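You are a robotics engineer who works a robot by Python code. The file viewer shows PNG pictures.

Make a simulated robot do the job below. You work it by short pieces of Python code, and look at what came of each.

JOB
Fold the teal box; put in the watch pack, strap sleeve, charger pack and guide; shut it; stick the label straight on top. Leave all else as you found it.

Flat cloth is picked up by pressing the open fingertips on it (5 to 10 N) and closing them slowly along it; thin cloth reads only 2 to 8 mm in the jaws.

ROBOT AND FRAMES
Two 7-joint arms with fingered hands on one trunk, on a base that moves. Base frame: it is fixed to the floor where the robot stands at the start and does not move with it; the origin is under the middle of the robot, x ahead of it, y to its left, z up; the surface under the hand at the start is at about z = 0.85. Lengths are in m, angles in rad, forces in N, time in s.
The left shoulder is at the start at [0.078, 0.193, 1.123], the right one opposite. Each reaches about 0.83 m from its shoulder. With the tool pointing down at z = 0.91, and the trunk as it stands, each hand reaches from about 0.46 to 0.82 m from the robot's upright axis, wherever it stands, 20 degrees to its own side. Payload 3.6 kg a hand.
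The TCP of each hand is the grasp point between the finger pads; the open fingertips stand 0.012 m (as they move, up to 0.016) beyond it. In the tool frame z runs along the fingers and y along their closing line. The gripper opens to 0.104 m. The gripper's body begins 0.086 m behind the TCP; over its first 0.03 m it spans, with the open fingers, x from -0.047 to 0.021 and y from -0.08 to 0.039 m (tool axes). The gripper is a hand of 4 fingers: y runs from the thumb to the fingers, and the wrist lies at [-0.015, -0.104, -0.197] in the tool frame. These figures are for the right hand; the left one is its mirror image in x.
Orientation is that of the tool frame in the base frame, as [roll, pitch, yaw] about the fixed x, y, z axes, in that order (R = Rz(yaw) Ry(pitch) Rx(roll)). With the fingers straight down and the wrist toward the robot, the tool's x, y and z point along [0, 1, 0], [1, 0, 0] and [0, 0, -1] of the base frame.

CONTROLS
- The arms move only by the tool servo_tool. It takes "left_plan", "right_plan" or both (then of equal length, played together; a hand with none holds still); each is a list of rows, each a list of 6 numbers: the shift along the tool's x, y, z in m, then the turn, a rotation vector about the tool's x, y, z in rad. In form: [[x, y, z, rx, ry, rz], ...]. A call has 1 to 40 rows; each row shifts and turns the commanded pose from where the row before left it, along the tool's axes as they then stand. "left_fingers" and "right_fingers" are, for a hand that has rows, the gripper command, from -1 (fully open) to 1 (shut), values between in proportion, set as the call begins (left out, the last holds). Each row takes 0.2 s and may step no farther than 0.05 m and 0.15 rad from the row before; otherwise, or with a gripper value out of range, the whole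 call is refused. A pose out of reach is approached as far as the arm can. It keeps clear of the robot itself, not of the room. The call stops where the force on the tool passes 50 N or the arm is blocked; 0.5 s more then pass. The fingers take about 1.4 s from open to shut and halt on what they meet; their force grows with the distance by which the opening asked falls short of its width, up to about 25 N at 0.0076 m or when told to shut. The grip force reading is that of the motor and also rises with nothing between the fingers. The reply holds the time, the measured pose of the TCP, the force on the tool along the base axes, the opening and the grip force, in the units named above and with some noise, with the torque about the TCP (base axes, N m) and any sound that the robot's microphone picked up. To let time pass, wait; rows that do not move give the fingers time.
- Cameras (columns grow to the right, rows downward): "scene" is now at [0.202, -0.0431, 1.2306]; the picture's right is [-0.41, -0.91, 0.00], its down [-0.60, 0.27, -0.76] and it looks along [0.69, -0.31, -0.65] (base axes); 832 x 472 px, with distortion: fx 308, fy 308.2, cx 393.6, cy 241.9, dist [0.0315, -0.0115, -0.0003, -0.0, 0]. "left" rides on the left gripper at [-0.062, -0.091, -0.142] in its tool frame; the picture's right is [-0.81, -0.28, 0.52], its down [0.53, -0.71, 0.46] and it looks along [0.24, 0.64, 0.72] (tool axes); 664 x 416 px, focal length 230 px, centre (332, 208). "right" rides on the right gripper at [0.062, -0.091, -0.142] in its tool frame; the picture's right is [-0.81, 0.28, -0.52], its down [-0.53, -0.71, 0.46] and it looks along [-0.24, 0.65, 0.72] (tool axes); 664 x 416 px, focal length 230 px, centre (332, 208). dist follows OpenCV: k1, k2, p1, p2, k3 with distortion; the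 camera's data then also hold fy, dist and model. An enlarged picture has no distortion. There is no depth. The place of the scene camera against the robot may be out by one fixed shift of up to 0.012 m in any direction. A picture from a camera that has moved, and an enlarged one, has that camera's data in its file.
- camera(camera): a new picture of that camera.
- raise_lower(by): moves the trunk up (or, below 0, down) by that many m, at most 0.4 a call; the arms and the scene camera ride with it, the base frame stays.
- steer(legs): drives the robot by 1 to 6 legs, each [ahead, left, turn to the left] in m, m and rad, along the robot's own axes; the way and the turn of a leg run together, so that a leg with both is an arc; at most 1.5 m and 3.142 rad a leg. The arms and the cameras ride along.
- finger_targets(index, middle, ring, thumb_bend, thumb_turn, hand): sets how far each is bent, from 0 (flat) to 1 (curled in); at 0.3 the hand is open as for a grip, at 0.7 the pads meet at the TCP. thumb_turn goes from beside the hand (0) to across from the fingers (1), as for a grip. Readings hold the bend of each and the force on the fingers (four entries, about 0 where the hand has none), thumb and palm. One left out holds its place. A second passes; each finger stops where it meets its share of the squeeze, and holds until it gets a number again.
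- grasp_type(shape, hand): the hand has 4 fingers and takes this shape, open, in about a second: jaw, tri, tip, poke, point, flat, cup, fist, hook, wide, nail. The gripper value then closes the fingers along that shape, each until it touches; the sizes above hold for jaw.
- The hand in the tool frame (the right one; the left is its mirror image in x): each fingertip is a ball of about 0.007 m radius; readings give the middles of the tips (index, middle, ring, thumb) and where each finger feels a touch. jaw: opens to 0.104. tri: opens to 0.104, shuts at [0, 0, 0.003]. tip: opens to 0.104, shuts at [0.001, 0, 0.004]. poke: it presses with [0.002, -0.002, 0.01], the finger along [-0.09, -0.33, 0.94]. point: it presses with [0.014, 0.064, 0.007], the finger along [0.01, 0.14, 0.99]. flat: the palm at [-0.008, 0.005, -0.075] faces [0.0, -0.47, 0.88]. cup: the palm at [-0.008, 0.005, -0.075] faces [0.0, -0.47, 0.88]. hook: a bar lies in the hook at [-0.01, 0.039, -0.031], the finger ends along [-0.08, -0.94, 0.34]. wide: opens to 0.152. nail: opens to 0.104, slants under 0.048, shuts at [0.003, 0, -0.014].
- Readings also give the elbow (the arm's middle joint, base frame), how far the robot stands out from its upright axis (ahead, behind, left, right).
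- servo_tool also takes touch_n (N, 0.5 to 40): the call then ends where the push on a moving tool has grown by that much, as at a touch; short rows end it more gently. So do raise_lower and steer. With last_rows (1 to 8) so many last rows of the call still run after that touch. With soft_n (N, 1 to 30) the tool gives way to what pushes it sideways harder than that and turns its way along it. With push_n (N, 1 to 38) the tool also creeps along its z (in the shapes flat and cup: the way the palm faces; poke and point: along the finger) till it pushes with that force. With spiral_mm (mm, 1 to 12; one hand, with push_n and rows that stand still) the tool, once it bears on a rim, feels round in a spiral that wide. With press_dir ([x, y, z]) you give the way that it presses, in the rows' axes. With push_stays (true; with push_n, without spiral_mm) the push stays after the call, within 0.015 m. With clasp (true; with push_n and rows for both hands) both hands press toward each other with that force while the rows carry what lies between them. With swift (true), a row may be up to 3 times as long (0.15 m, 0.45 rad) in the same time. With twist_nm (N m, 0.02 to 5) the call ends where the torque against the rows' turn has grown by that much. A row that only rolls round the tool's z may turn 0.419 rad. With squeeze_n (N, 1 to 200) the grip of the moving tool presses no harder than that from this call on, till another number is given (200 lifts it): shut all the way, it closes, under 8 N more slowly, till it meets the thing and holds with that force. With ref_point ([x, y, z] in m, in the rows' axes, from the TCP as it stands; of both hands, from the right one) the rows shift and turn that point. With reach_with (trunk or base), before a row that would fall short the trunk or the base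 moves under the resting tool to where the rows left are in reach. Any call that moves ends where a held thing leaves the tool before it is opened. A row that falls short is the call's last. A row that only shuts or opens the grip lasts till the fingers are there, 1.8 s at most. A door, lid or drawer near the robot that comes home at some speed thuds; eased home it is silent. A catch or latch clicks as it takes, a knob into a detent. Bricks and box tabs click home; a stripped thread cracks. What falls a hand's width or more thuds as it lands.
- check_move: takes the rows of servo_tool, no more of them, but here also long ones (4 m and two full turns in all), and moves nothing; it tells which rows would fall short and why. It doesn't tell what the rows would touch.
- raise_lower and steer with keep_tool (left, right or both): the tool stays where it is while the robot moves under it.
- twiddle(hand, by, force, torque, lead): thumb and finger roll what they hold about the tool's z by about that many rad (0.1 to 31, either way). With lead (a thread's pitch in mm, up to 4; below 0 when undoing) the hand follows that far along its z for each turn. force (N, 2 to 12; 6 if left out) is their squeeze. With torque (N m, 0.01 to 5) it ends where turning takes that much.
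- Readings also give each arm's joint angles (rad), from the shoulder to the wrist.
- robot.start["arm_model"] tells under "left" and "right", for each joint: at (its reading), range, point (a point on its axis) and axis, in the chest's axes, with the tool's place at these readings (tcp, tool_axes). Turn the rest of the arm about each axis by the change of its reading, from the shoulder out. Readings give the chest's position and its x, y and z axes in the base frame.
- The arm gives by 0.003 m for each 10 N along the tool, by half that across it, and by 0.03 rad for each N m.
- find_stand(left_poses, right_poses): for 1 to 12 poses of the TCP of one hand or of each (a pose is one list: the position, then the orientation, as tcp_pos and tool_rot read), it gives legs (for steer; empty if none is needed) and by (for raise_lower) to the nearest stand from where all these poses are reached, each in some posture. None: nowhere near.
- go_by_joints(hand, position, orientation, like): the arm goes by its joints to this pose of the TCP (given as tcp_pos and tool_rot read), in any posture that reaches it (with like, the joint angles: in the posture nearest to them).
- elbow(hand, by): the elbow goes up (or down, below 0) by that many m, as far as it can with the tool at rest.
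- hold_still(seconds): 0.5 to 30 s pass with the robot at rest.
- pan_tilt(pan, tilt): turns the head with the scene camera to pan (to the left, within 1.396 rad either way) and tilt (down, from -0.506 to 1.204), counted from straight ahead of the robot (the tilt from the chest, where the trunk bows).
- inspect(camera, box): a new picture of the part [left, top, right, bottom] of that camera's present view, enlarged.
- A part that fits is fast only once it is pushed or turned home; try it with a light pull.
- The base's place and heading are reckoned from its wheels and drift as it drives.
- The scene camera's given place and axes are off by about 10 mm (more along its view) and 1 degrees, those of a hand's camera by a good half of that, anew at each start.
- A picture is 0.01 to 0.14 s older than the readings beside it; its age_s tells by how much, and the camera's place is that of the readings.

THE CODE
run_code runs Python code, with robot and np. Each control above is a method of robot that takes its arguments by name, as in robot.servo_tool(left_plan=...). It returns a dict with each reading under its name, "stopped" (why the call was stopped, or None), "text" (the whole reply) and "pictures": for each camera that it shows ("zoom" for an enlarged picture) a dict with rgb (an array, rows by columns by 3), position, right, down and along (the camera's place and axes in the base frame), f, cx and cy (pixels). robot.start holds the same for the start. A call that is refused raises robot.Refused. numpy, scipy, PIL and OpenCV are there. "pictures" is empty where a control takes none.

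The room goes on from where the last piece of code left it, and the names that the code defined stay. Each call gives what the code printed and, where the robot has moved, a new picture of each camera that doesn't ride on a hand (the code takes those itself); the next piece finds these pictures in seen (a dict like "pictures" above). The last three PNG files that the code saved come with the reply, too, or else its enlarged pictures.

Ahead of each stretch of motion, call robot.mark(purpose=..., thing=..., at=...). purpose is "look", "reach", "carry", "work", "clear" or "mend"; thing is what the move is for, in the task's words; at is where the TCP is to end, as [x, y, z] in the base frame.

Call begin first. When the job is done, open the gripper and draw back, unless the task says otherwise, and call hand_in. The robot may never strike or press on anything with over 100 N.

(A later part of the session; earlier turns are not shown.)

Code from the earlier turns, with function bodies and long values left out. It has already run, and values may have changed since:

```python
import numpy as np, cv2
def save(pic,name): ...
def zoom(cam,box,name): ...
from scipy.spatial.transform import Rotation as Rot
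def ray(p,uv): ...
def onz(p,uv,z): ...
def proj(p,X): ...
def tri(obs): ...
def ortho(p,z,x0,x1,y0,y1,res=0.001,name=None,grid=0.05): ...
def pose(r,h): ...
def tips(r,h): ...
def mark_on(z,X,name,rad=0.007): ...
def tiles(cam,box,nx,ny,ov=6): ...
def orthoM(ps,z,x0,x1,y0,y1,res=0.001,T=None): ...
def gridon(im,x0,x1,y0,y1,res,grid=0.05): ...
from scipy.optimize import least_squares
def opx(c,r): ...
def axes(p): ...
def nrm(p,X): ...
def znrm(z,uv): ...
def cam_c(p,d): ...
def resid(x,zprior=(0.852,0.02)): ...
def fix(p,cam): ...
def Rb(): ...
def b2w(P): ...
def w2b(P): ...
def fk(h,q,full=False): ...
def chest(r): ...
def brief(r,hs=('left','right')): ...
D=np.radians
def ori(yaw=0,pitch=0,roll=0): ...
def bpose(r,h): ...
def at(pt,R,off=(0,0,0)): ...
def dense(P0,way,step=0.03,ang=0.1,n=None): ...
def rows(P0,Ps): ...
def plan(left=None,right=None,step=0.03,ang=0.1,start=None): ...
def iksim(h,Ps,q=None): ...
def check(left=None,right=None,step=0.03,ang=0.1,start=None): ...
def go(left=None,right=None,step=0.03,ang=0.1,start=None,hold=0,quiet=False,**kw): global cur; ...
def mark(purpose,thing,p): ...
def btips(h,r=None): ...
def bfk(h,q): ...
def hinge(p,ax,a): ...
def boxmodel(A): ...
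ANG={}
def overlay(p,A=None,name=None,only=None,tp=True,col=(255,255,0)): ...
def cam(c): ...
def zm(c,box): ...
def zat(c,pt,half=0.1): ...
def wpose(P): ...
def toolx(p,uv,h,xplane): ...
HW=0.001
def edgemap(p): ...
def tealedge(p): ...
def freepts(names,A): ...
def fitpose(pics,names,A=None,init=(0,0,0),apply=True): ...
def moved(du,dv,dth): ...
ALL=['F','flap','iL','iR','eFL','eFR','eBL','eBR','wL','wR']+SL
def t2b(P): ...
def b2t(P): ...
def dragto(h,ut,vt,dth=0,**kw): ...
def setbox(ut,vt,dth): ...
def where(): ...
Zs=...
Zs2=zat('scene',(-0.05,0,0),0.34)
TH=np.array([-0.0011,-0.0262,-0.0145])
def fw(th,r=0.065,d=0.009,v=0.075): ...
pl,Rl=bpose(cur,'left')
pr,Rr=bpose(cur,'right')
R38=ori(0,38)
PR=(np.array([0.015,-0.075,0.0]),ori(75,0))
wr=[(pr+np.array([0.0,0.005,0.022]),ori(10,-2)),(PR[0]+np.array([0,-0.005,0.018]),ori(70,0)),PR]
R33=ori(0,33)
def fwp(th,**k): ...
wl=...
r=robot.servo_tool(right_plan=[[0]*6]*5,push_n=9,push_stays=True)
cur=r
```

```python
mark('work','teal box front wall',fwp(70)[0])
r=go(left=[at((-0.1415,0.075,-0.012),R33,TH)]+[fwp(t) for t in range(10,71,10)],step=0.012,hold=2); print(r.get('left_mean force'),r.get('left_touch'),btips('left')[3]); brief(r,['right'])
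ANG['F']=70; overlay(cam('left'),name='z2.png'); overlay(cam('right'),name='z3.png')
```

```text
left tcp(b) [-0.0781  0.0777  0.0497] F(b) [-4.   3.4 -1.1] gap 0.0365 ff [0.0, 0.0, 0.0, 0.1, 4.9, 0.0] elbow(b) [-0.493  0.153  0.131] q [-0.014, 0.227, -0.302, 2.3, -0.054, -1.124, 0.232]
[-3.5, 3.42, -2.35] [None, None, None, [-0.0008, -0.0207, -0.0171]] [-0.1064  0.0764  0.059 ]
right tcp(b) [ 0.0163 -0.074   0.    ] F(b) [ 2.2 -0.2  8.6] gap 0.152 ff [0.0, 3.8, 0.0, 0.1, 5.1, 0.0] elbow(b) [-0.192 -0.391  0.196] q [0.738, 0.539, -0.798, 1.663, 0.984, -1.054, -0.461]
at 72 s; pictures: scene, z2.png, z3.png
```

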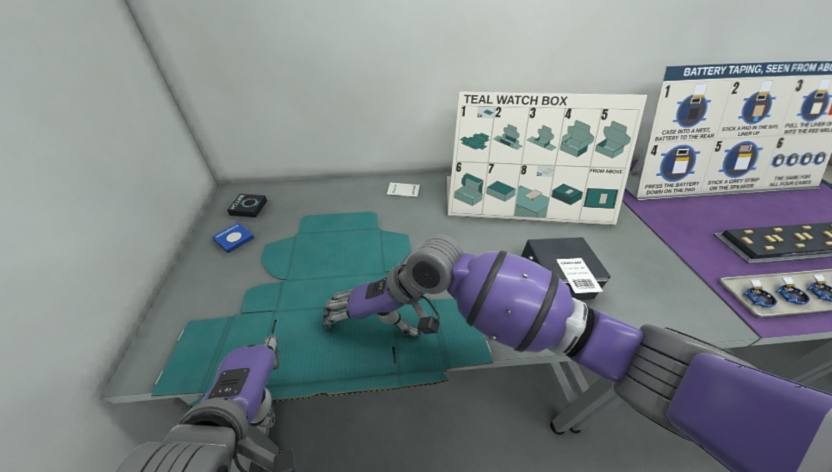

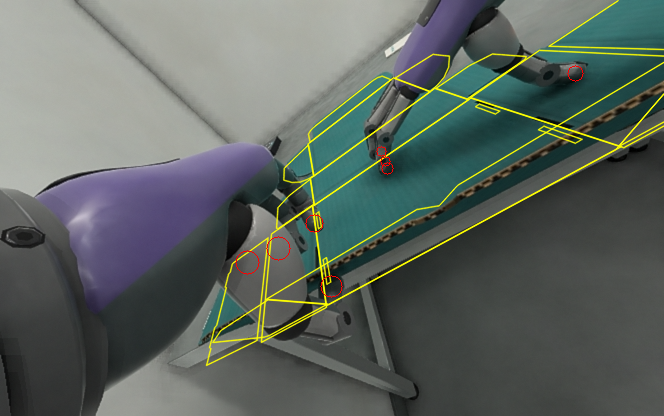

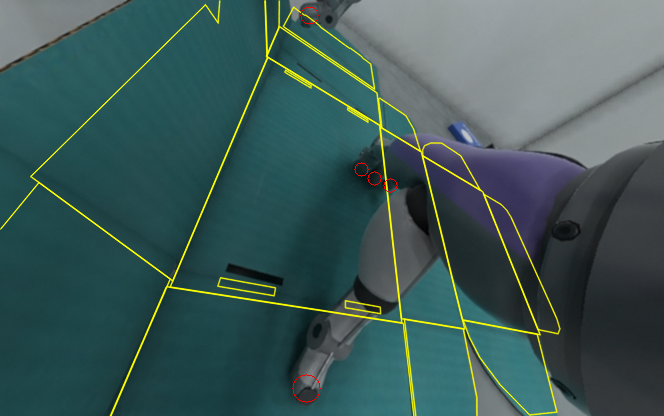

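```python
robot.mark(purpose='look',thing='teal box',at=list(cur['left_tcp_pos']))
cur=robot.pan_tilt(pan=-0.1,tilt=1.05); brief(cur)
Zs=zat('scene',(0.0,0,0.02),0.3); overlay(Zs,name='z1.png'); save(Zs,'z2.png'); Zr_=cam('right'); Zl_=cam('left')
```

```text
left tcp(b) [-0.078   0.0776  0.0498] F(b) [-3.1  2.2 -3.3] gap 0.0365 ff [0.0, 0.1, 0.1, 0.1, 4.5, 0.1] elbow(b) [-0.492  0.15   0.129] q [-0.014, 0.227, -0.302, 2.3, -0.054, -1.124, 0.232]
right tcp(b) [ 0.0162 -0.0736 -0.0005] F(b) [ 2.2 -0.8  9. ] gap 0.1514 ff [0.0, 4.4, 0.0, 0.0, 5.0, 0.1] elbow(b) [-0.192 -0.391  0.196] q [0.738, 0.541, -0.798, 1.663, 0.988, -1.052, -0.464]
at 73 s; pictures: scene, z1.png, z2.png
```

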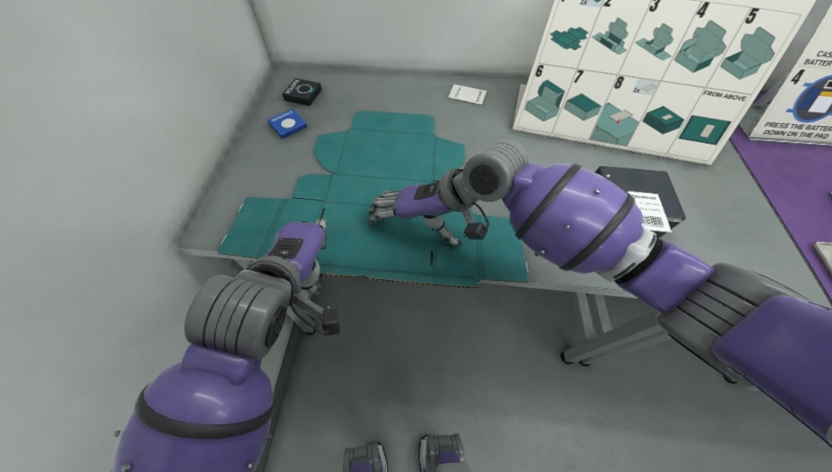

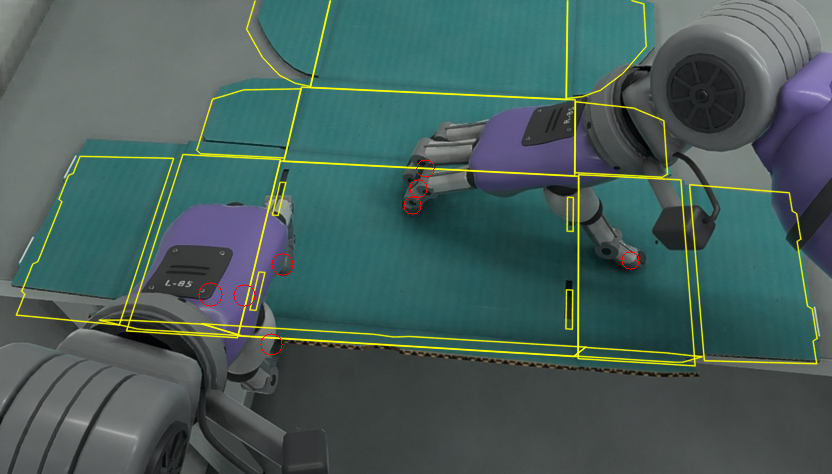

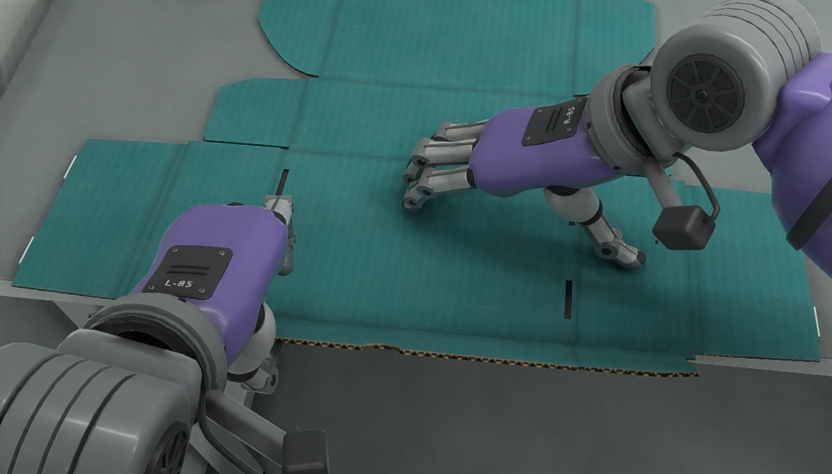

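```python
def frames(A):
    g=lambda k:A.get(k,0.); T={}
    T0=np.eye(4); T0[:3,:3]=Rot.from_euler('z',D(g('yaw'))).as_matrix(); T0[:3,3]=[g('du')/1000,g('dv')/1000,g('dw')/1000]
    I=T0@hinge((0,g('rv')),(1,0,0),g('roll'))@hinge((A.get('tu',.0765),0),(0,1,0),g('tilt')); T['base']=I
    T['F']=I@hinge((-.0765,0),(0,1,0),g('F')); T['B']=I@hinge((.0765,0),(0,-1,0),g('B')+(g('tilt') if A.get('flatB') else 0))
    T['lid']=T['B']@hinge((.155,0),(0,-1,0),g('lid')); T['flap']=T['lid']@hinge((.304,0),(0,-1,0),g('flap'))
    for s,n in((1,'L'),(-1,'R')):
        for m in'FB': T['e'+m+n]=T[m]@hinge((0,s*.115),(s,0,0),g('e'+m+n))
        T['w'+n]=T['lid']@hinge((0,s*.1075),(s,0,0),g('w'+n))
        T['o'+n]=I@hinge((0,s*.118),(s,0,0),g('o'+n)); T['t'+n]=T['o'+n]@hinge((0,s*.197),(s,0,0),g('t'+n)); T['i'+n]=T['t'+n]@hinge((0,s*.2035),(s,0,0),g('i'+n))
        for e in(-1,1): T['s%d%s'%(e,n)]=I
    return T
POLY={n:p[:,:2] for n,p in boxmodel({}).items()}
def ptof(T,n,uv,dz=0.): return (T[n]@np.array([uv[0],uv[1],HW+dz,1.]))[:3]
def boxmodel(A):
    T=frames(A); return {n:(np.c_[p,np.full(len(p),HW),np.ones(len(p))]@T[n].T)[:,:3] for n,p in POLY.items()}
def fitpts(obs,keys,A=None,prior=None):
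    A=dict(ANG if A is None else A); x0_=np.array([A.get(k,0.) for k in keys],float)
    def res(v):
        T=frames({**A,**dict(zip(keys,v))}); out=[]
        for p,n,uv,px in obs:
            X=b2w(ptof(T,n,uv)); out+=list((proj(p,X)[0]-px)*((X-p['position'])@p['along'])/p['f']*1000)
        return np.r_[out,(v-x0_)*0.01]
    s=least_squares(res,x0_,loss='soft_l1',f_scale=1.5); sd=np.sqrt(np.diag(np.linalg.pinv(s.jac.T@s.jac)))
    print({k:(round(float(v),1),round(float(e),1)) for k,v,e in zip(keys,s.x,sd)},'res mm',np.round(s.fun[:-len(keys)],1))
    return {**A,**dict(zip(keys,map(float,s.x)))}
def absorb(A):
    moved(A.pop('du',0)/1000,A.pop('dv',0)/1000,D(A.pop('yaw',0))); return A
obs=[(Zs,'base',(-.025,-.1117),(569,281)),(Zs,'base',(-.056,-.1117),(568,319)),(Zs,'base',(.056,.1117),(286,170)),(Zs,'iL',(.071,.279),(88,139)),(Zs,'iL',(-.071,.279),(12,286)),(Zs,'iR',(-.071,-.279),(819,360)),
(Zs,'lid',(.156,.1075),(317,77)),(Zs,'eBL',(.137,.187),(219,87)),(Zs,'F',(-.155,-.011),(402,351)),(Zs,'F',(-.155,-.115),(590,369)),(Zr_,'base',(-.056,-.1117),(228,268)),(Zr_,'base',(-.025,-.1117),(283,282)),(Zl_,'F',(-.155,0.011),(440,229))]
A=fitpts(obs[:-1],['du','dv','yaw','tilt','F'],{'F':60,'flatB':1}); overlay(Zs,A,'z1.png'); overlay(Zl_,A,'z2.png'); overlay(Zr_,A,'z3.png')
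```

```text
{'du': (5.7, 0.5), 'dv': (0.3, 0.4), 'yaw': (-2.0, 0.1), 'tilt': (4.7, 0.4), 'F': (50.7, 0.9)} res mm [-0.4  0.  -0.8 -0.4  0.5  0.6  0.2  1.3 -0.   0.3  0.1  0.4  0.8  1.   1.5  1.  -1.6  0.2 -6.8 -0.4  1.2  0.7  1.1  1. ]
at 73 s; pictures: z1.png, z2.png, z3.png
```

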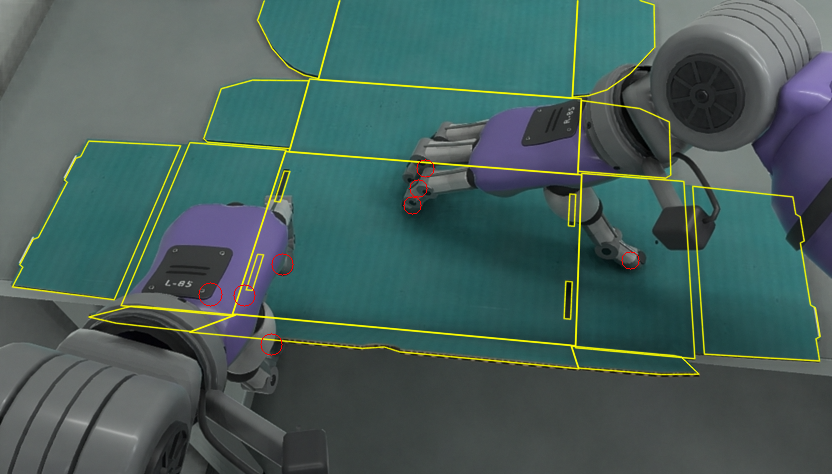

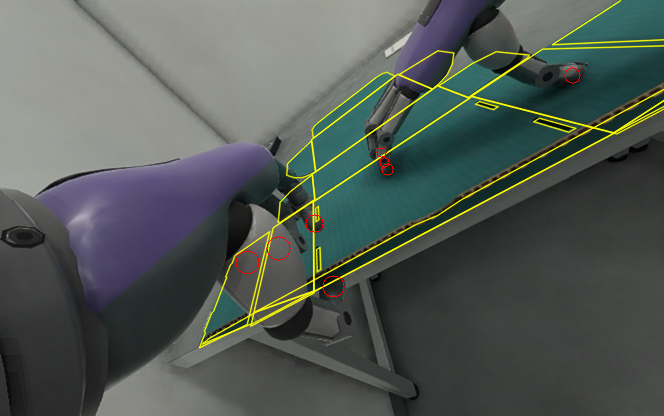

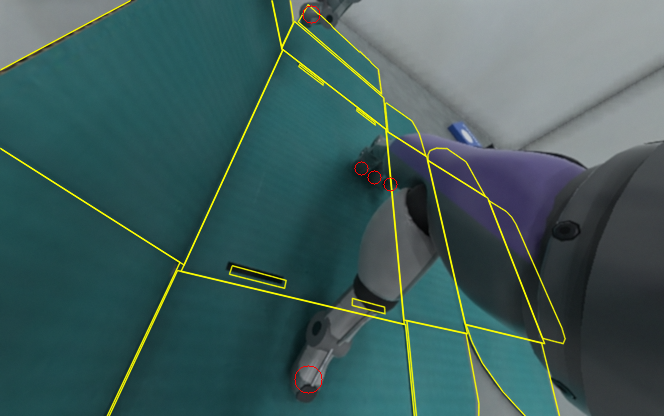

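```python
A=absorb(A); ANG=dict(F=55); where()
mark('work','teal box front wall',fwp(125,v=0.066)[0])
r=robot.servo_tool(right_plan=[[0]*6]*3,push_n=17,push_stays=True); cur=r; brief(r); print(btips('left')[3])
r=go(left=[fwp(t,v=0.072,r=0.066) for t in (75,85,95)],step=0.012,hold=2); print(r.get('left_mean force'),r.get('left_touch'),btips('left')[3]); brief(r,['right'])
Zs1=zat('scene',(0.0,0,0.02),0.3)
r=go(left=[fwp(t,v=0.068,r=0.066) for t in (105,115,125)],step=0.012,hold=2); print(r.get('left_mean force'),r.get('left_touch'),btips('left')[3]); brief(r,['right'])
Zs=zat('scene',(0.0,0,0.02),0.3); overlay(Zs1,dict(F=95),'z1.png'); overlay(Zs,dict(F=125),'z2.png'); overlay(cam('left'),dict(F=125),'z3.png')
```

```text
box in table frame [-0.114 -0.003] -0.06
left tcp(b) [-0.0859  0.0742  0.0482] F(b) [-1.6  1.1 -4.8] gap 0.0363 ff [0.0, 0.0, 0.1, 0.0, 4.3, 0.1] elbow(b) [-0.505  0.136  0.131] q [-0.014, 0.225, -0.304, 2.297, -0.056, -1.121, 0.232]
right tcp(b) [ 0.0146 -0.0746 -0.0019] F(b) [ 1.2 -1.6 14.7] gap 0.1521 ff [0.0, 7.3, 0.0, 0.1, 7.2, 0.0] elbow(b) [-0.182 -0.401  0.193] q [0.735, 0.539, -0.798, 1.656, 0.99, -1.044, -0.473]
[-0.1148  0.0709  0.0571]
left tcp(b) [-0.054   0.0726  0.0567] F(b) [-2.1  0.5 -1.1] gap 0.0363 ff [0.0, 0.1, 0.0, 0.0, 2.9, 0.1] elbow(b) [-0.432  0.144  0.125] q [0.211, 0.206, -0.326, 2.201, 0.047, -1.361, 0.211]
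[-3.18, 0.8, -1.71] [None, None, None, [0.0001, -0.0191, -0.0105]] [-0.0816  0.07    0.0693]
right tcp(b) [ 0.0143 -0.0725 -0.0063] F(b) [ 1.7 -1.5 16.4] gap 0.1521 ff [0.0, 9.8, 0.0, 0.1, 6.3, 0.0] elbow(b) [-0.185 -0.4    0.196] q [0.724, 0.538, -0.796, 1.648, 0.99, -1.021, -0.482]
left tcp(b) [-0.019   0.0704  0.049 ] F(b) [-2.9  1.2  0.6] gap 0.0363 ff [0.1, 0.1, 0.0, 0.0, 2.5, 0.0] elbow(b) [-0.38   0.152  0.134] q [0.394, 0.204, -0.38, 2.018, 0.113, -1.443, 0.243]
[-2.44, 1.38, 1.0] [None, None, None, [0.0017, -0.0198, -0.0065]] [-0.0452  0.0683  0.0643]
right tcp(b) [ 0.0146 -0.0721 -0.0065] F(b) [ 0.9 -1.4 17.1] gap 0.1521 ff [0.1, 11.3, 0.0, 0.0, 6.2, 0.1] elbow(b) [-0.185 -0.4    0.196] q [0.724, 0.538, -0.796, 1.648, 0.986, -1.021, -0.478]
at 78 s; pictures: scene, z1.png, z2.png, z3.png
```

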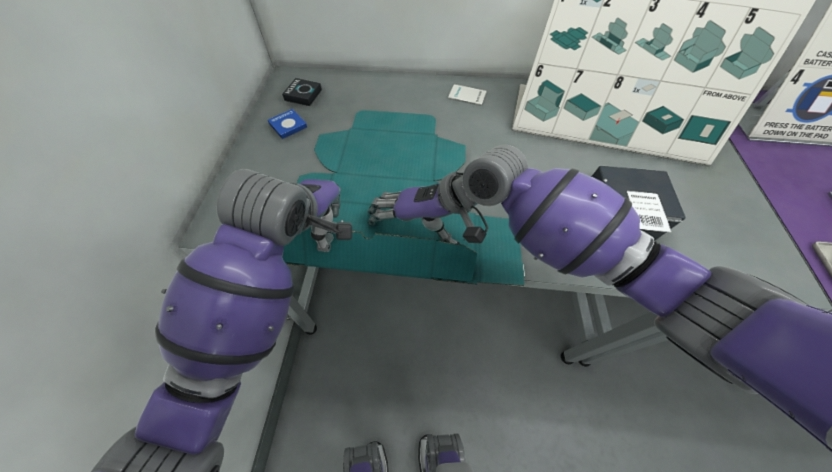

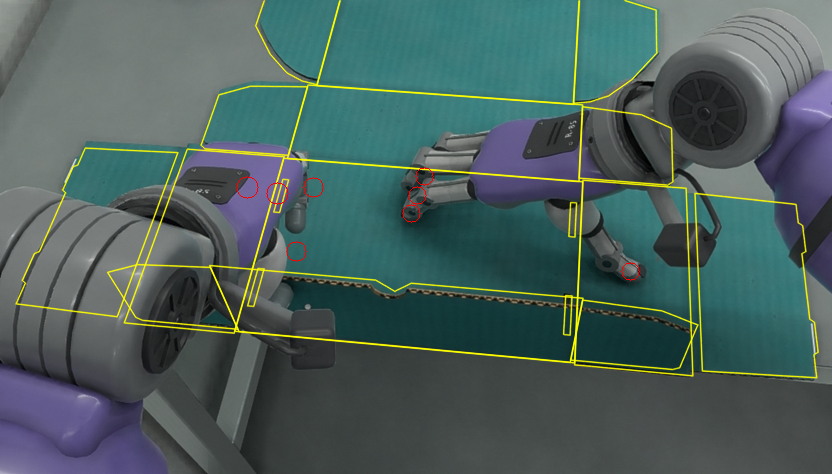

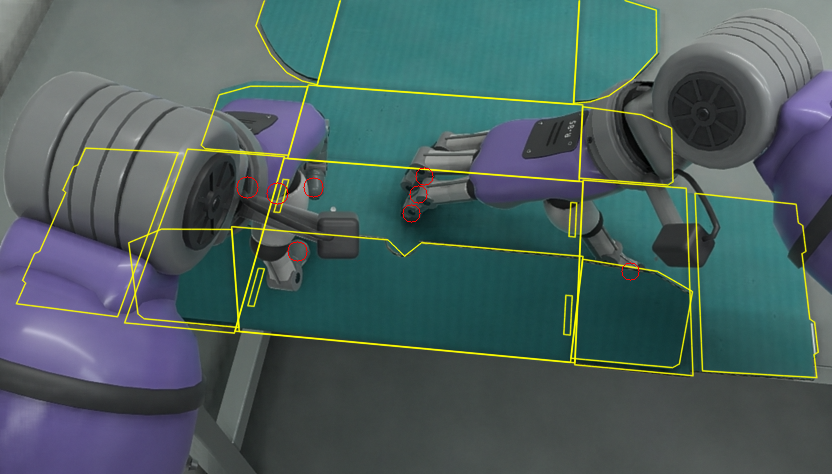

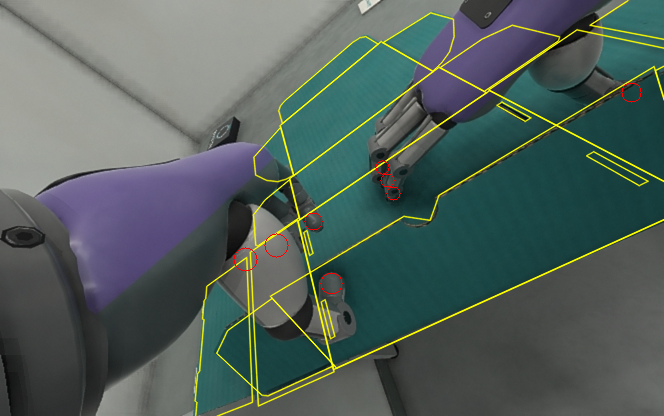

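```python
r=go(left=[fwp(t,v=0.068,r=0.066) for t in (115,103)],step=0.012,hold=1); print(r.get('left_touch'),btips('left')[3])
Zs1=zat('scene',(0.0,0,0.02),0.3)
r=go(left=[fwp(t,v=0.068,r=0.066) for t in (93,83)],step=0.012,hold=1); print(r.get('left_touch'),btips('left')[3])
Zs=zat('scene',(0.0,0,0.02),0.3); overlay(Zs1,dict(F=101),'z1.png'); overlay(Zs,dict(F=90),'z2.png'); overlay(cam('left'),dict(F=90),'z3.png')
```

```text
left tcp(b) [-0.044   0.0687  0.0541] F(b) [-1.2 -1.5 -0.8] gap 0.0363 ff [0.0, 0.0, 0.1, 0.0, 1.6, 0.0] elbow(b) [-0.419  0.154  0.128] q [0.288, 0.236, -0.377, 2.143, 0.073, -1.401, 0.265]
[None, None, None, [0.0004, -0.0199, -0.0091]] [-0.071   0.0663  0.0678]
left tcp(b) [-0.0629  0.0704  0.0544] F(b) [-1.2 -0.4 -0.1] gap 0.0371 ff [0.1, 0.0, 0.0, 0.0, 1.3, 0.1] elbow(b) [-0.459  0.159  0.128] q [0.155, 0.278, -0.365, 2.238, 0.033, -1.262, 0.281]
[None, None, None, [-0.0014, -0.0197, -0.0153]] [-0.0913  0.069   0.0646]
at 80 s; pictures: scene, z1.png, z2.png, z3.png
```

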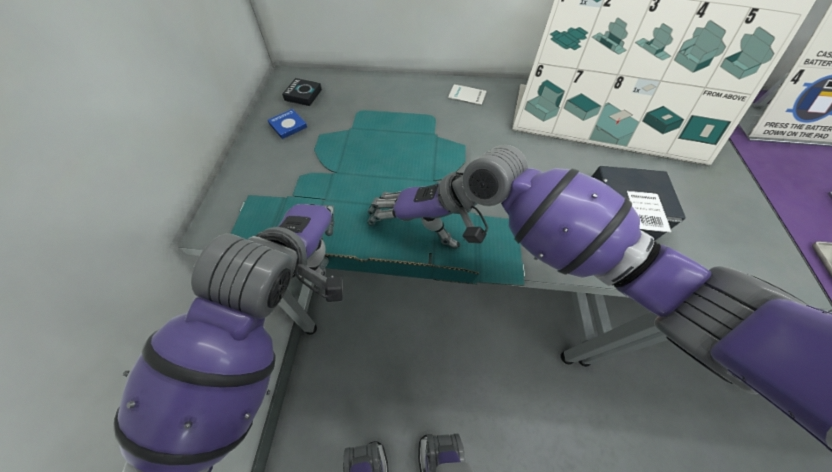

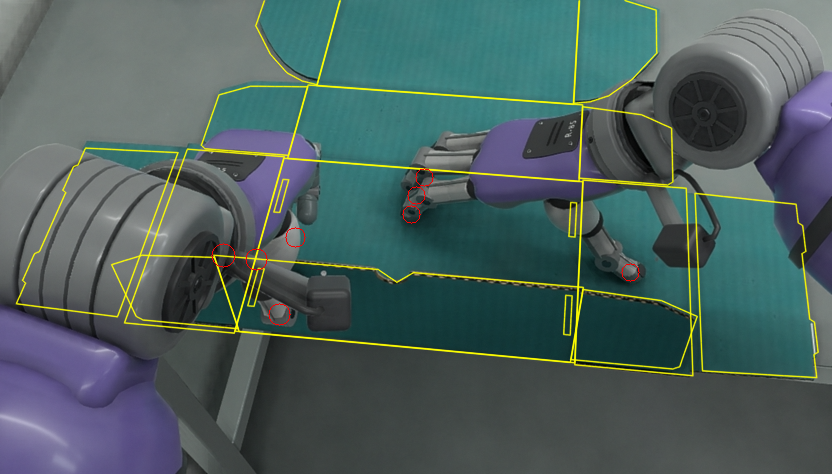

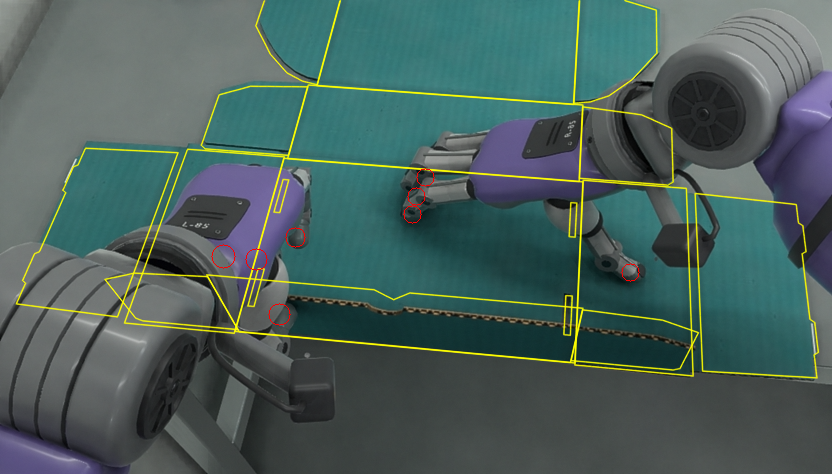

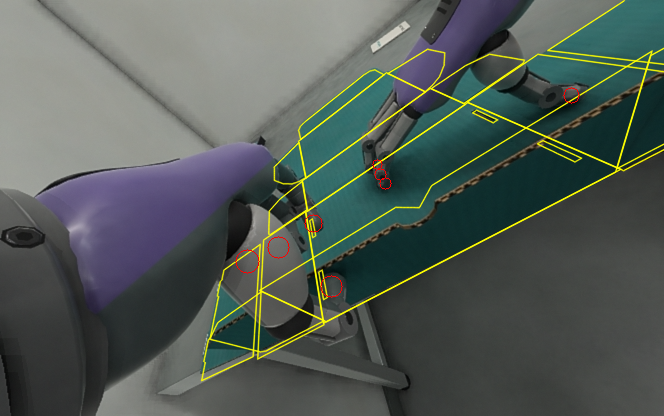

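```python
for s_ in(0.5,0.5,0.5,4,0.5,0.5,10,0.5,0.5):
    r=robot.hold_still(seconds=s_); print(r['time_s'],r['left_finger forces'][4],r.get('left_mean force'),r['left_ft_force'])
cur=r
```

```text
80.7 1.3 [-1.48, 0.22, -0.14] [-1.0, 0.0, 0.4]
81.2 1.2 [-1.41, -0.39, 0.18] [-1.4, 0.2, 0.2]
81.7 1.3 [-1.18, -0.18, 0.33] [-0.7, 0.1, 0.2]
85.7 1.2 [-1.36, 0.22, 0.38] [-2.0, 0.1, 1.3]
86.2 1.2 [-1.63, -0.14, 0.88] [-2.1, -0.2, 0.1]
86.8 1.2 [-1.63, -0.08, 0.18] [-0.5, 0.5, -1.0]
96.8 1.3 [-1.06, 0.21, -0.17] [-0.9, 0.7, -0.5]
97.3 1.4 [-1.1, 0.8, -0.11] [-0.7, 0.5, -1.4]
97.8 1.3 [-1.03, 0.11, -0.59] [-1.7, 0.7, -0.7]
at 98 s; pictures: scene
```

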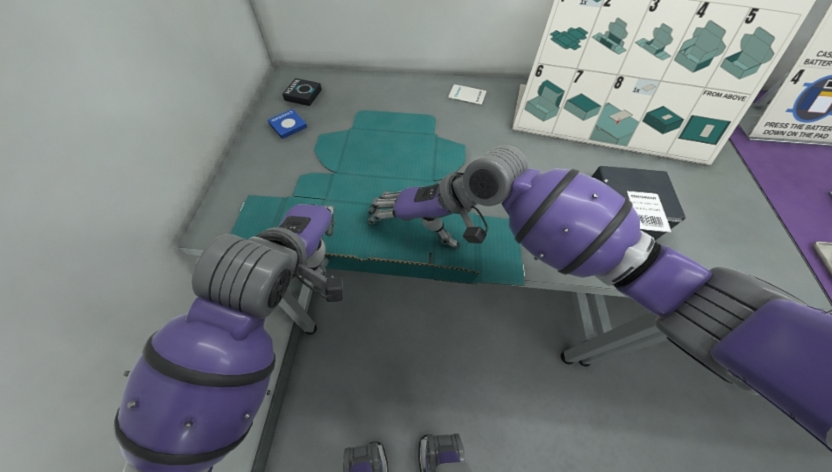

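```python
for t in (65,48,30):
    r=go(left=[fwp(t+9,v=0.068,r=0.066),fwp(t,v=0.068,r=0.066)],step=0.012,hold=1,quiet=True); print(t,r['left_finger forces'],r.get('left_touch'),btips('left')[3])
    if r['left_finger forces'][4]<0.25: break
Zs=zat('scene',(0.0,0,0.02),0.3); overlay(Zs,dict(F=t),'z2.png'); Zr_=cam('right'); overlay(Zr_,dict(F=t),'z3.png')
```

```text
65 [0.1, 0.1, 0.1, 0.0, 0.1, 0.0] None [-0.1113  0.067   0.0584]
at 99 s; pictures: scene, z2.png, z3.png
```

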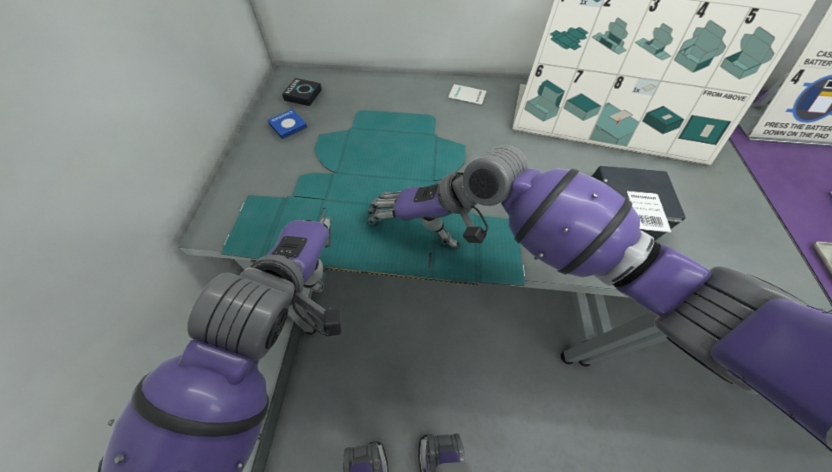

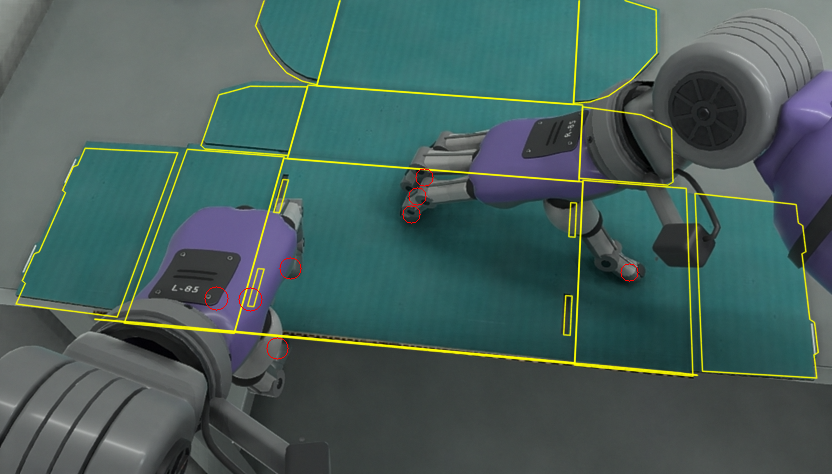

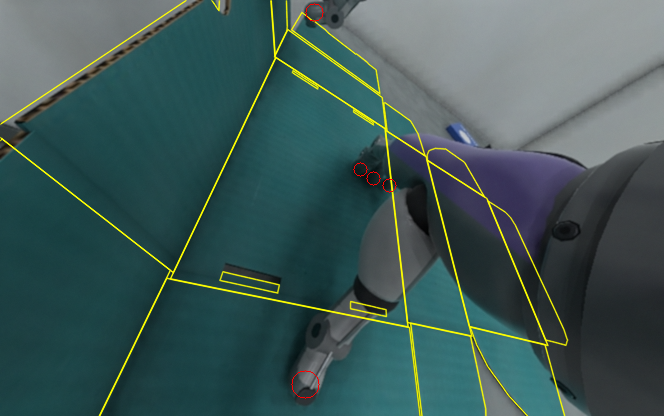

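```python
obs=[(Zs,'base',(-.025,-.1117),(569,292)),(Zs,'iL',(.071,.279),(89,142)),(Zs,'lid',(.156,.1075),(317,83)),(Zs,'eBL',(.137,.187),(219,91))]
fitpose([Zs],['iL','iR','eBL','wL','s-1R','s1L'],A={}); where()
pr,Rr=bpose(cur,'right')
mark('reach','teal box base',(0.052,-0.075,-0.005))
r=go(right=[(pr+np.array([0.004,0,0.012]),ori(77,0)),(np.array([0.046,-0.075,0.006]),ori(84,0)),(np.array([0.05,-0.075,-0.001]),ori(85,0))],step=0.015)
r=robot.servo_tool(right_plan=[[0]*6]*4,push_n=14,push_stays=True); cur=r; brief(r,['right']); print(btips('right'))
mark('work','teal box front wall',fwp(150,v=0.06)[0])
r=go(left=[fwp(t,v=0.068-0.008*(t-70)/80,r=0.067) for t in (78,90,102,114,126,138,151)],step=0.016,hold=2); print(r.get('left_mean force'),r.get('left_touch'),btips('left')[3]); brief(r,['right'])
Zs=zat('scene',(0.0,0,0.02),0.3); overlay(Zs,dict(F=150),'z2.png'); Zr_=cam('right'); overlay(Zr_,dict(F=150),'z3.png')
```

```text
fit du,dv,deg [ 0.0023  0.0016 -0.8299] inliers 116 of 155
box in table frame [-0.1118 -0.0014] -0.89
right tcp(b) [ 0.0469 -0.0747 -0.0046] F(b) [-2.4 -3.4  9.5] gap 0.1521 ff [0.1, 9.6, 0.0, 0.0, 0.1, 0.1] elbow(b) [-0.157 -0.381  0.211] q [0.853, 0.482, -0.806, 1.428, 1.183, -1.093, -0.775]
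right tcp(b) [ 0.0469 -0.0752 -0.0072] F(b) [-3.2 -2.6 14.3] gap 0.1521 ff [0.4, 10.9, 0.0, 0.0, 3.4, 0.0] elbow(b) [-0.156 -0.38   0.208] q [0.85, 0.478, -0.805, 1.417, 1.187, -1.086, -0.787]
[[ 0.0455  0.0075  0.0082]
 [ 0.0651  0.0084  0.0092]
 [ 0.0801  0.0067  0.0107]
 [ 0.041  -0.1588  0.008 ]]
left tcp(b) [0.0019 0.0623 0.0314] F(b) [-13.4   1.8  12.5] gap 0.0386 ff [0.0, 0.1, 0.0, 0.0, 17.6, 0.0] elbow(b) [-0.367  0.156  0.141] q [0.469, 0.222, -0.45, 1.888, 0.127, -1.365, 0.293]
[-12.53, 5.51, 11.96] [None, None, None, [0.003, -0.0217, -0.0081]] [-0.0258  0.0626  0.0459]
right tcp(b) [ 0.0469 -0.0747 -0.0059] F(b) [ 0.5  0.4 13.9] gap 0.1518 ff [0.0, 11.1, 0.1, 0.0, 2.4, 0.0] elbow(b) [-0.154 -0.377  0.21 ] q [0.85, 0.478, -0.803, 1.414, 1.187, -1.08, -0.782]
at 103 s; pictures: scene, z2.png, z3.png
```

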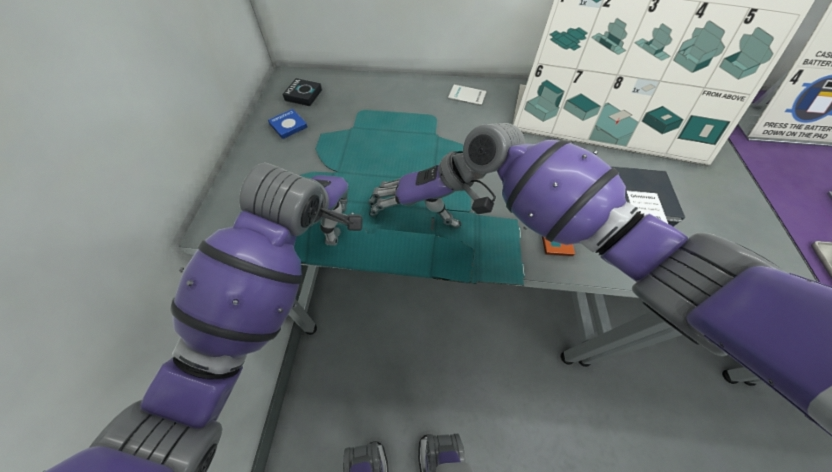

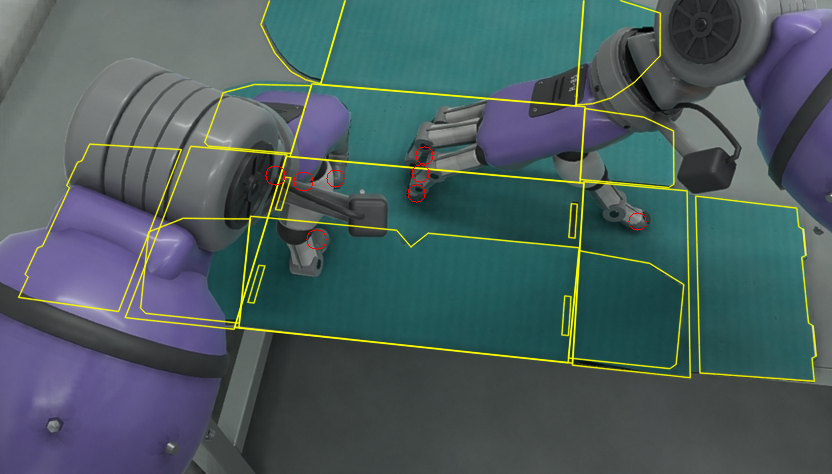

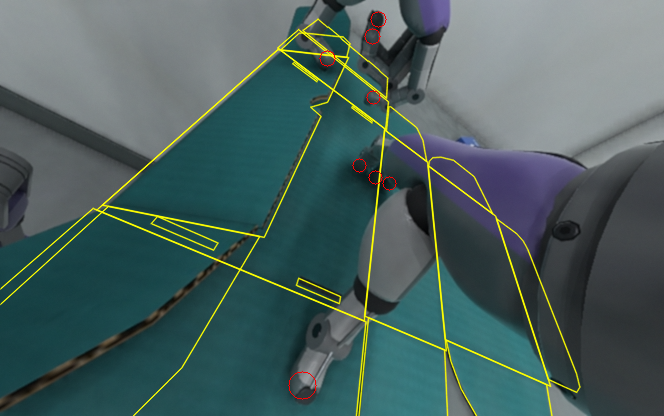

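```python
Zl_=cam('left'); Zr150=Zr_; Zs150=Zs
r=go(left=[fwp(t,v=0.06,r=0.067) for t in (138,125,112,100,88,76)],step=0.016,hold=1); print(r.get('left_touch'),btips('left')[3]); brief(r,['right'])
Zs=zat('scene',(0.0,0,0.02),0.3); overlay(Zs,dict(F=80),'z2.png'); Zr_=cam('right'); overlay(Zr_,dict(F=80),'z3.png'); save(Zs150,'z1.png')
```

```text
left tcp(b) [-0.0684  0.0598  0.0492] F(b) [ 0.4 -0.  -0.4] gap 0.0369 ff [0.0, 0.0, 0.1, 0.0, 0.2, 0.1] elbow(b) [-0.472  0.166  0.131] q [0.133, 0.339, -0.422, 2.239, -0.009, -1.176, 0.358]
None [-0.0967  0.0584  0.0592]
right tcp(b) [ 0.0481 -0.0748 -0.005 ] F(b) [-1.  -0.6 13.9] gap 0.1517 ff [0.1, 12.5, 0.1, 0.1, 2.1, 0.1] elbow(b) [-0.154 -0.377  0.21 ] q [0.85, 0.478, -0.801, 1.417, 1.185, -1.08, -0.777]
at 105 s; pictures: scene, z2.png, z3.png, z1.png
```

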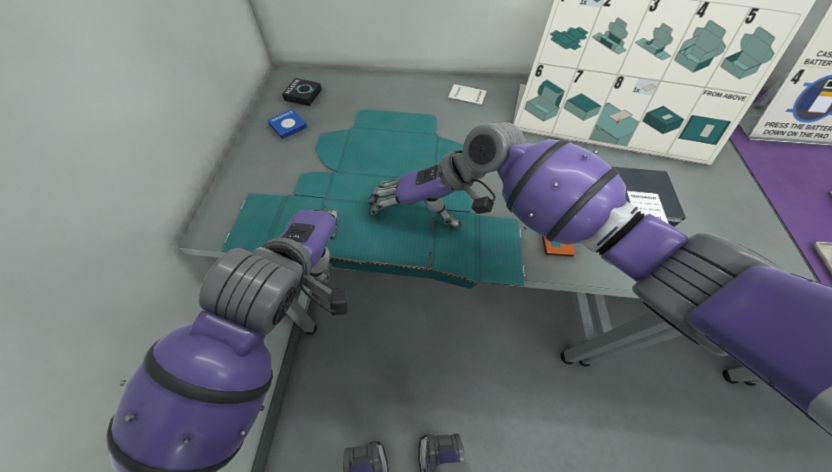

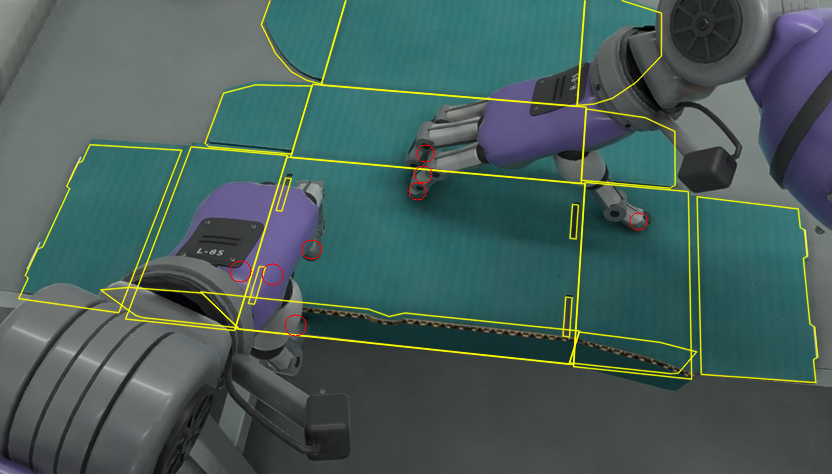

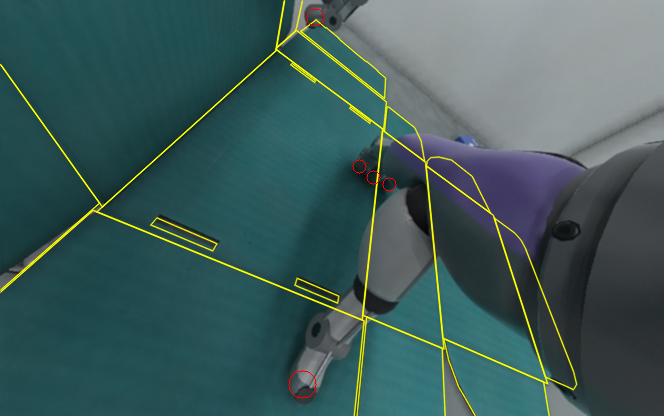

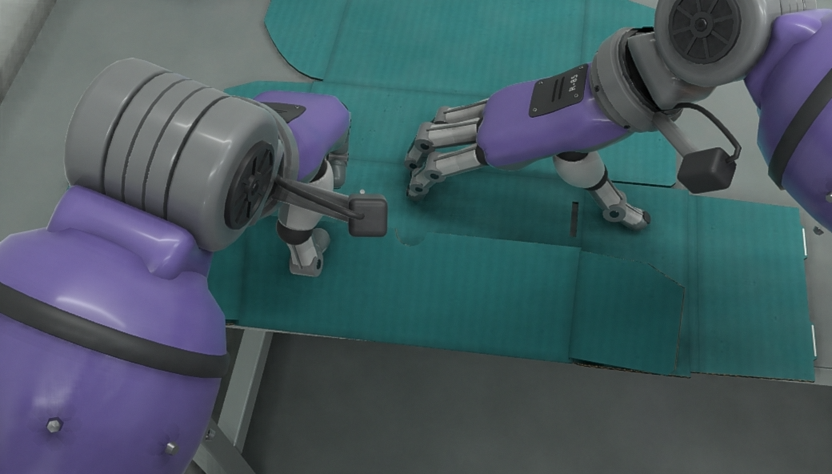

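```python
fitpose([Zs],['iL','iR','eBL','wL','s-1R','s1L'],A={}); where()
ANG=dict(F=78,eFR=-12,eFL=-12)
pl,Rl=bpose(cur,'left'); pr,Rr=bpose(cur,'right')
wl=[(pl+np.array([-0.006,0,0.03]),ori(0,8)),(np.array([-0.03,0.04,0.105]),ori(0,0))]
wr=[(pr+np.array([0.0,-0.005,0.03]),ori(80,0,3)),(np.array([0.10,-0.19,0.085]),ori(45,-5,30))]
check(left=wl,right=wr)
mark('reach','teal box back wall',wr[-1][0])
r=go(left=wl,right=wr,step=0.025)
cur=robot.grasp_type(shape='point',hand='right'); cur=robot.grasp_type(shape='jaw',hand='left'); print(cur['right_fingertips'],cur['right_bend'],cur['left_fingertips'])
Zs=zat('scene',(0.0,0,0.02),0.3); overlay(Zs,name='z1.png'); save(zat('scene',btips('right')[1],0.1),'z2.png'); save(cam('right'),'z3.png')
```

```text
fit du,dv,deg [ 0.0021  0.0003 -0.5571] inliers 95 of 155
box in table frame [-0.1097 -0.0012] -1.44
left 10 rows; sim q [ 0.5   0.19 -0.46  2.14  0.12 -1.65  0.32] err 0.0 elbow end [-0.359  0.142  0.141] v range [0.142 0.164] min w 0.132 wrist [-0.134  0.055  0.302]
right 10 rows; sim q [ 0.89  0.67 -0.52  1.31  1.47 -1.28 -0.24] err 0.0 elbow end [-0.148 -0.441  0.245] v range [-0.441 -0.388] min w 0.212 wrist [ 0.12  -0.333  0.256]
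every row is in reach
left 
left tcp(b) [-0.0314  0.0413  0.1044] F(b) [ 0.2 -0.5 -0.6] gap 0.0369 ff [0.0, 0.1, 0.0, 0.0, 0.0, 0.0] elbow(b) [-0.362  0.144  0.143] q [0.494, 0.195, -0.452, 2.149, 0.127, -1.655, 0.316]
right tcp(b) [ 0.1003 -0.1881  0.0795] F(b) [-0.7 -0.3 -0.2] gap 0.152 ff [0.0, 0.0, 0.0, 0.0, 0.0, 0.0] elbow(b) [-0.144 -0.434  0.243] q [0.897, 0.656, -0.525, 1.306, 1.424, -1.302, -0.225]
[[0.0142, 0.0632, -0.0004], [-0.0107, -0.007, -0.0575], [-0.0247, -0.0095, -0.0615], [0.0177, 0.0312, -0.0274]] [0.29, 1.0, 1.0, 0.99, 0.87] [[-0.0054, 0.0564, 0.0049], [0.0117, 0.0507, 0.0036], [0.0272, 0.0517, 0.0023], [-0.0017, -0.0583, 0.0025]]
at 112 s; pictures: scene, z1.png, z2.png, z3.png
```

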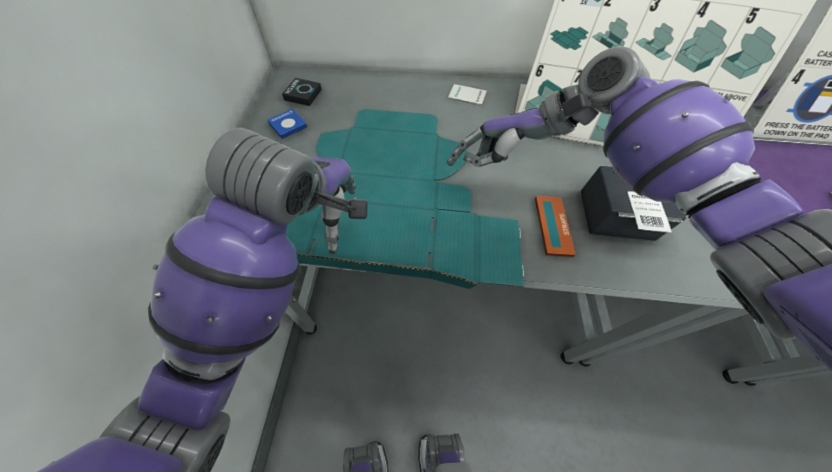

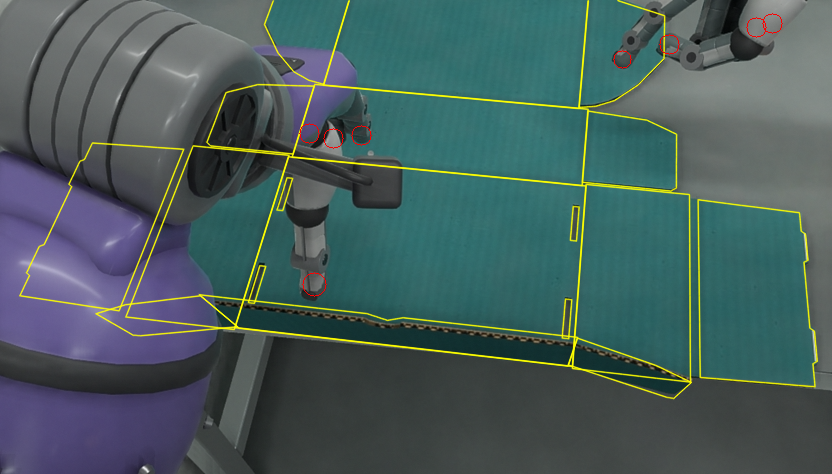

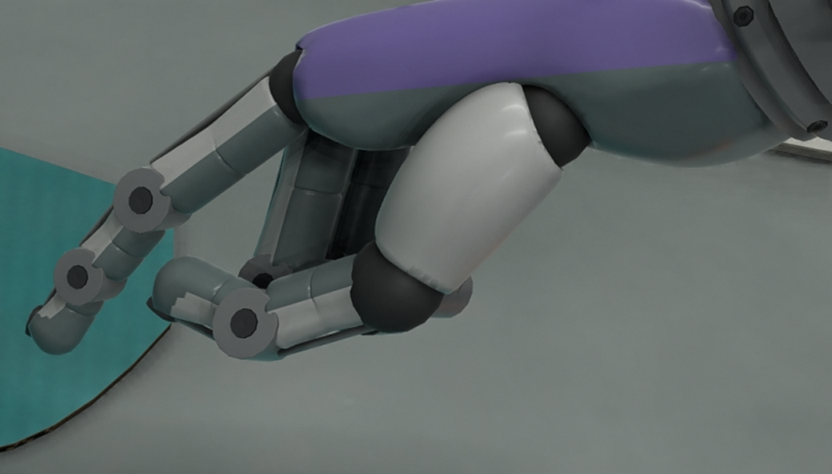

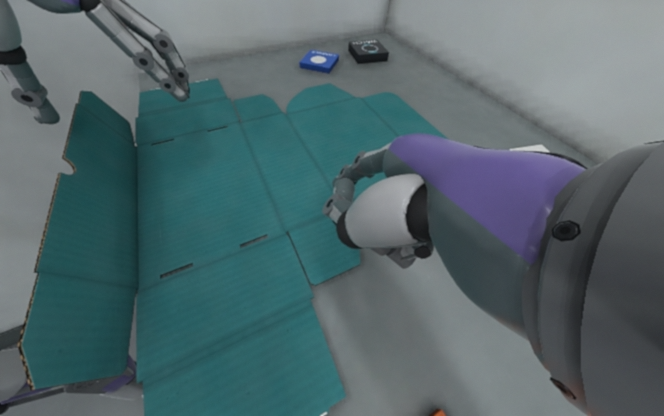

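```python
cur=robot.finger_targets(hand='right',thumb_turn=0.0,thumb_bend=0.3); print(cur['right_fingertips'],cur['right_bend'])
print(cur['left_fingertips'])
save(zat('scene',btips('right')[1],0.1),'z2.png')
mark('reach','teal box base',(-0.006,0.03,0.012))
r=go(left=[(np.array([-0.008,0.032,0.075]),ori(0,0)),(np.array([-0.005,0.03,0.018]),ori(0,1))],step=0.02); print(btips('left'))
overlay(cam('left'),name='z3.png')
```

```text
[[0.0142, 0.0632, -0.0004], [-0.0107, -0.007, -0.0575], [-0.0247, -0.0095, -0.0615], [0.0805, -0.0521, -0.0284]] [0.29, 1.0, 1.0, 0.31, 0.41]
[[-0.0061, 0.057, 0.0031], [0.0114, 0.0587, 0.0044], [0.0278, 0.0597, -0.0004], [0.0, -0.0591, 0.0015]]
left tcp(b) [-0.0071  0.0303  0.0204] F(b) [ 0.4 -0.1  0.1] gap 0.0974 ff [0.0, 0.0, 0.0, 0.0, 0.0, 0.1] elbow(b) [-0.376  0.148  0.138] q [0.459, 0.229, -0.559, 1.892, 0.072, -1.328, 0.389]
[[ 0.0499  0.0241  0.0182]
 [ 0.0516  0.0416  0.017 ]
 [ 0.0526  0.058   0.0218]
 [-0.0662  0.0303  0.018 ]]
at 117 s; pictures: scene, z2.png, z3.png
```

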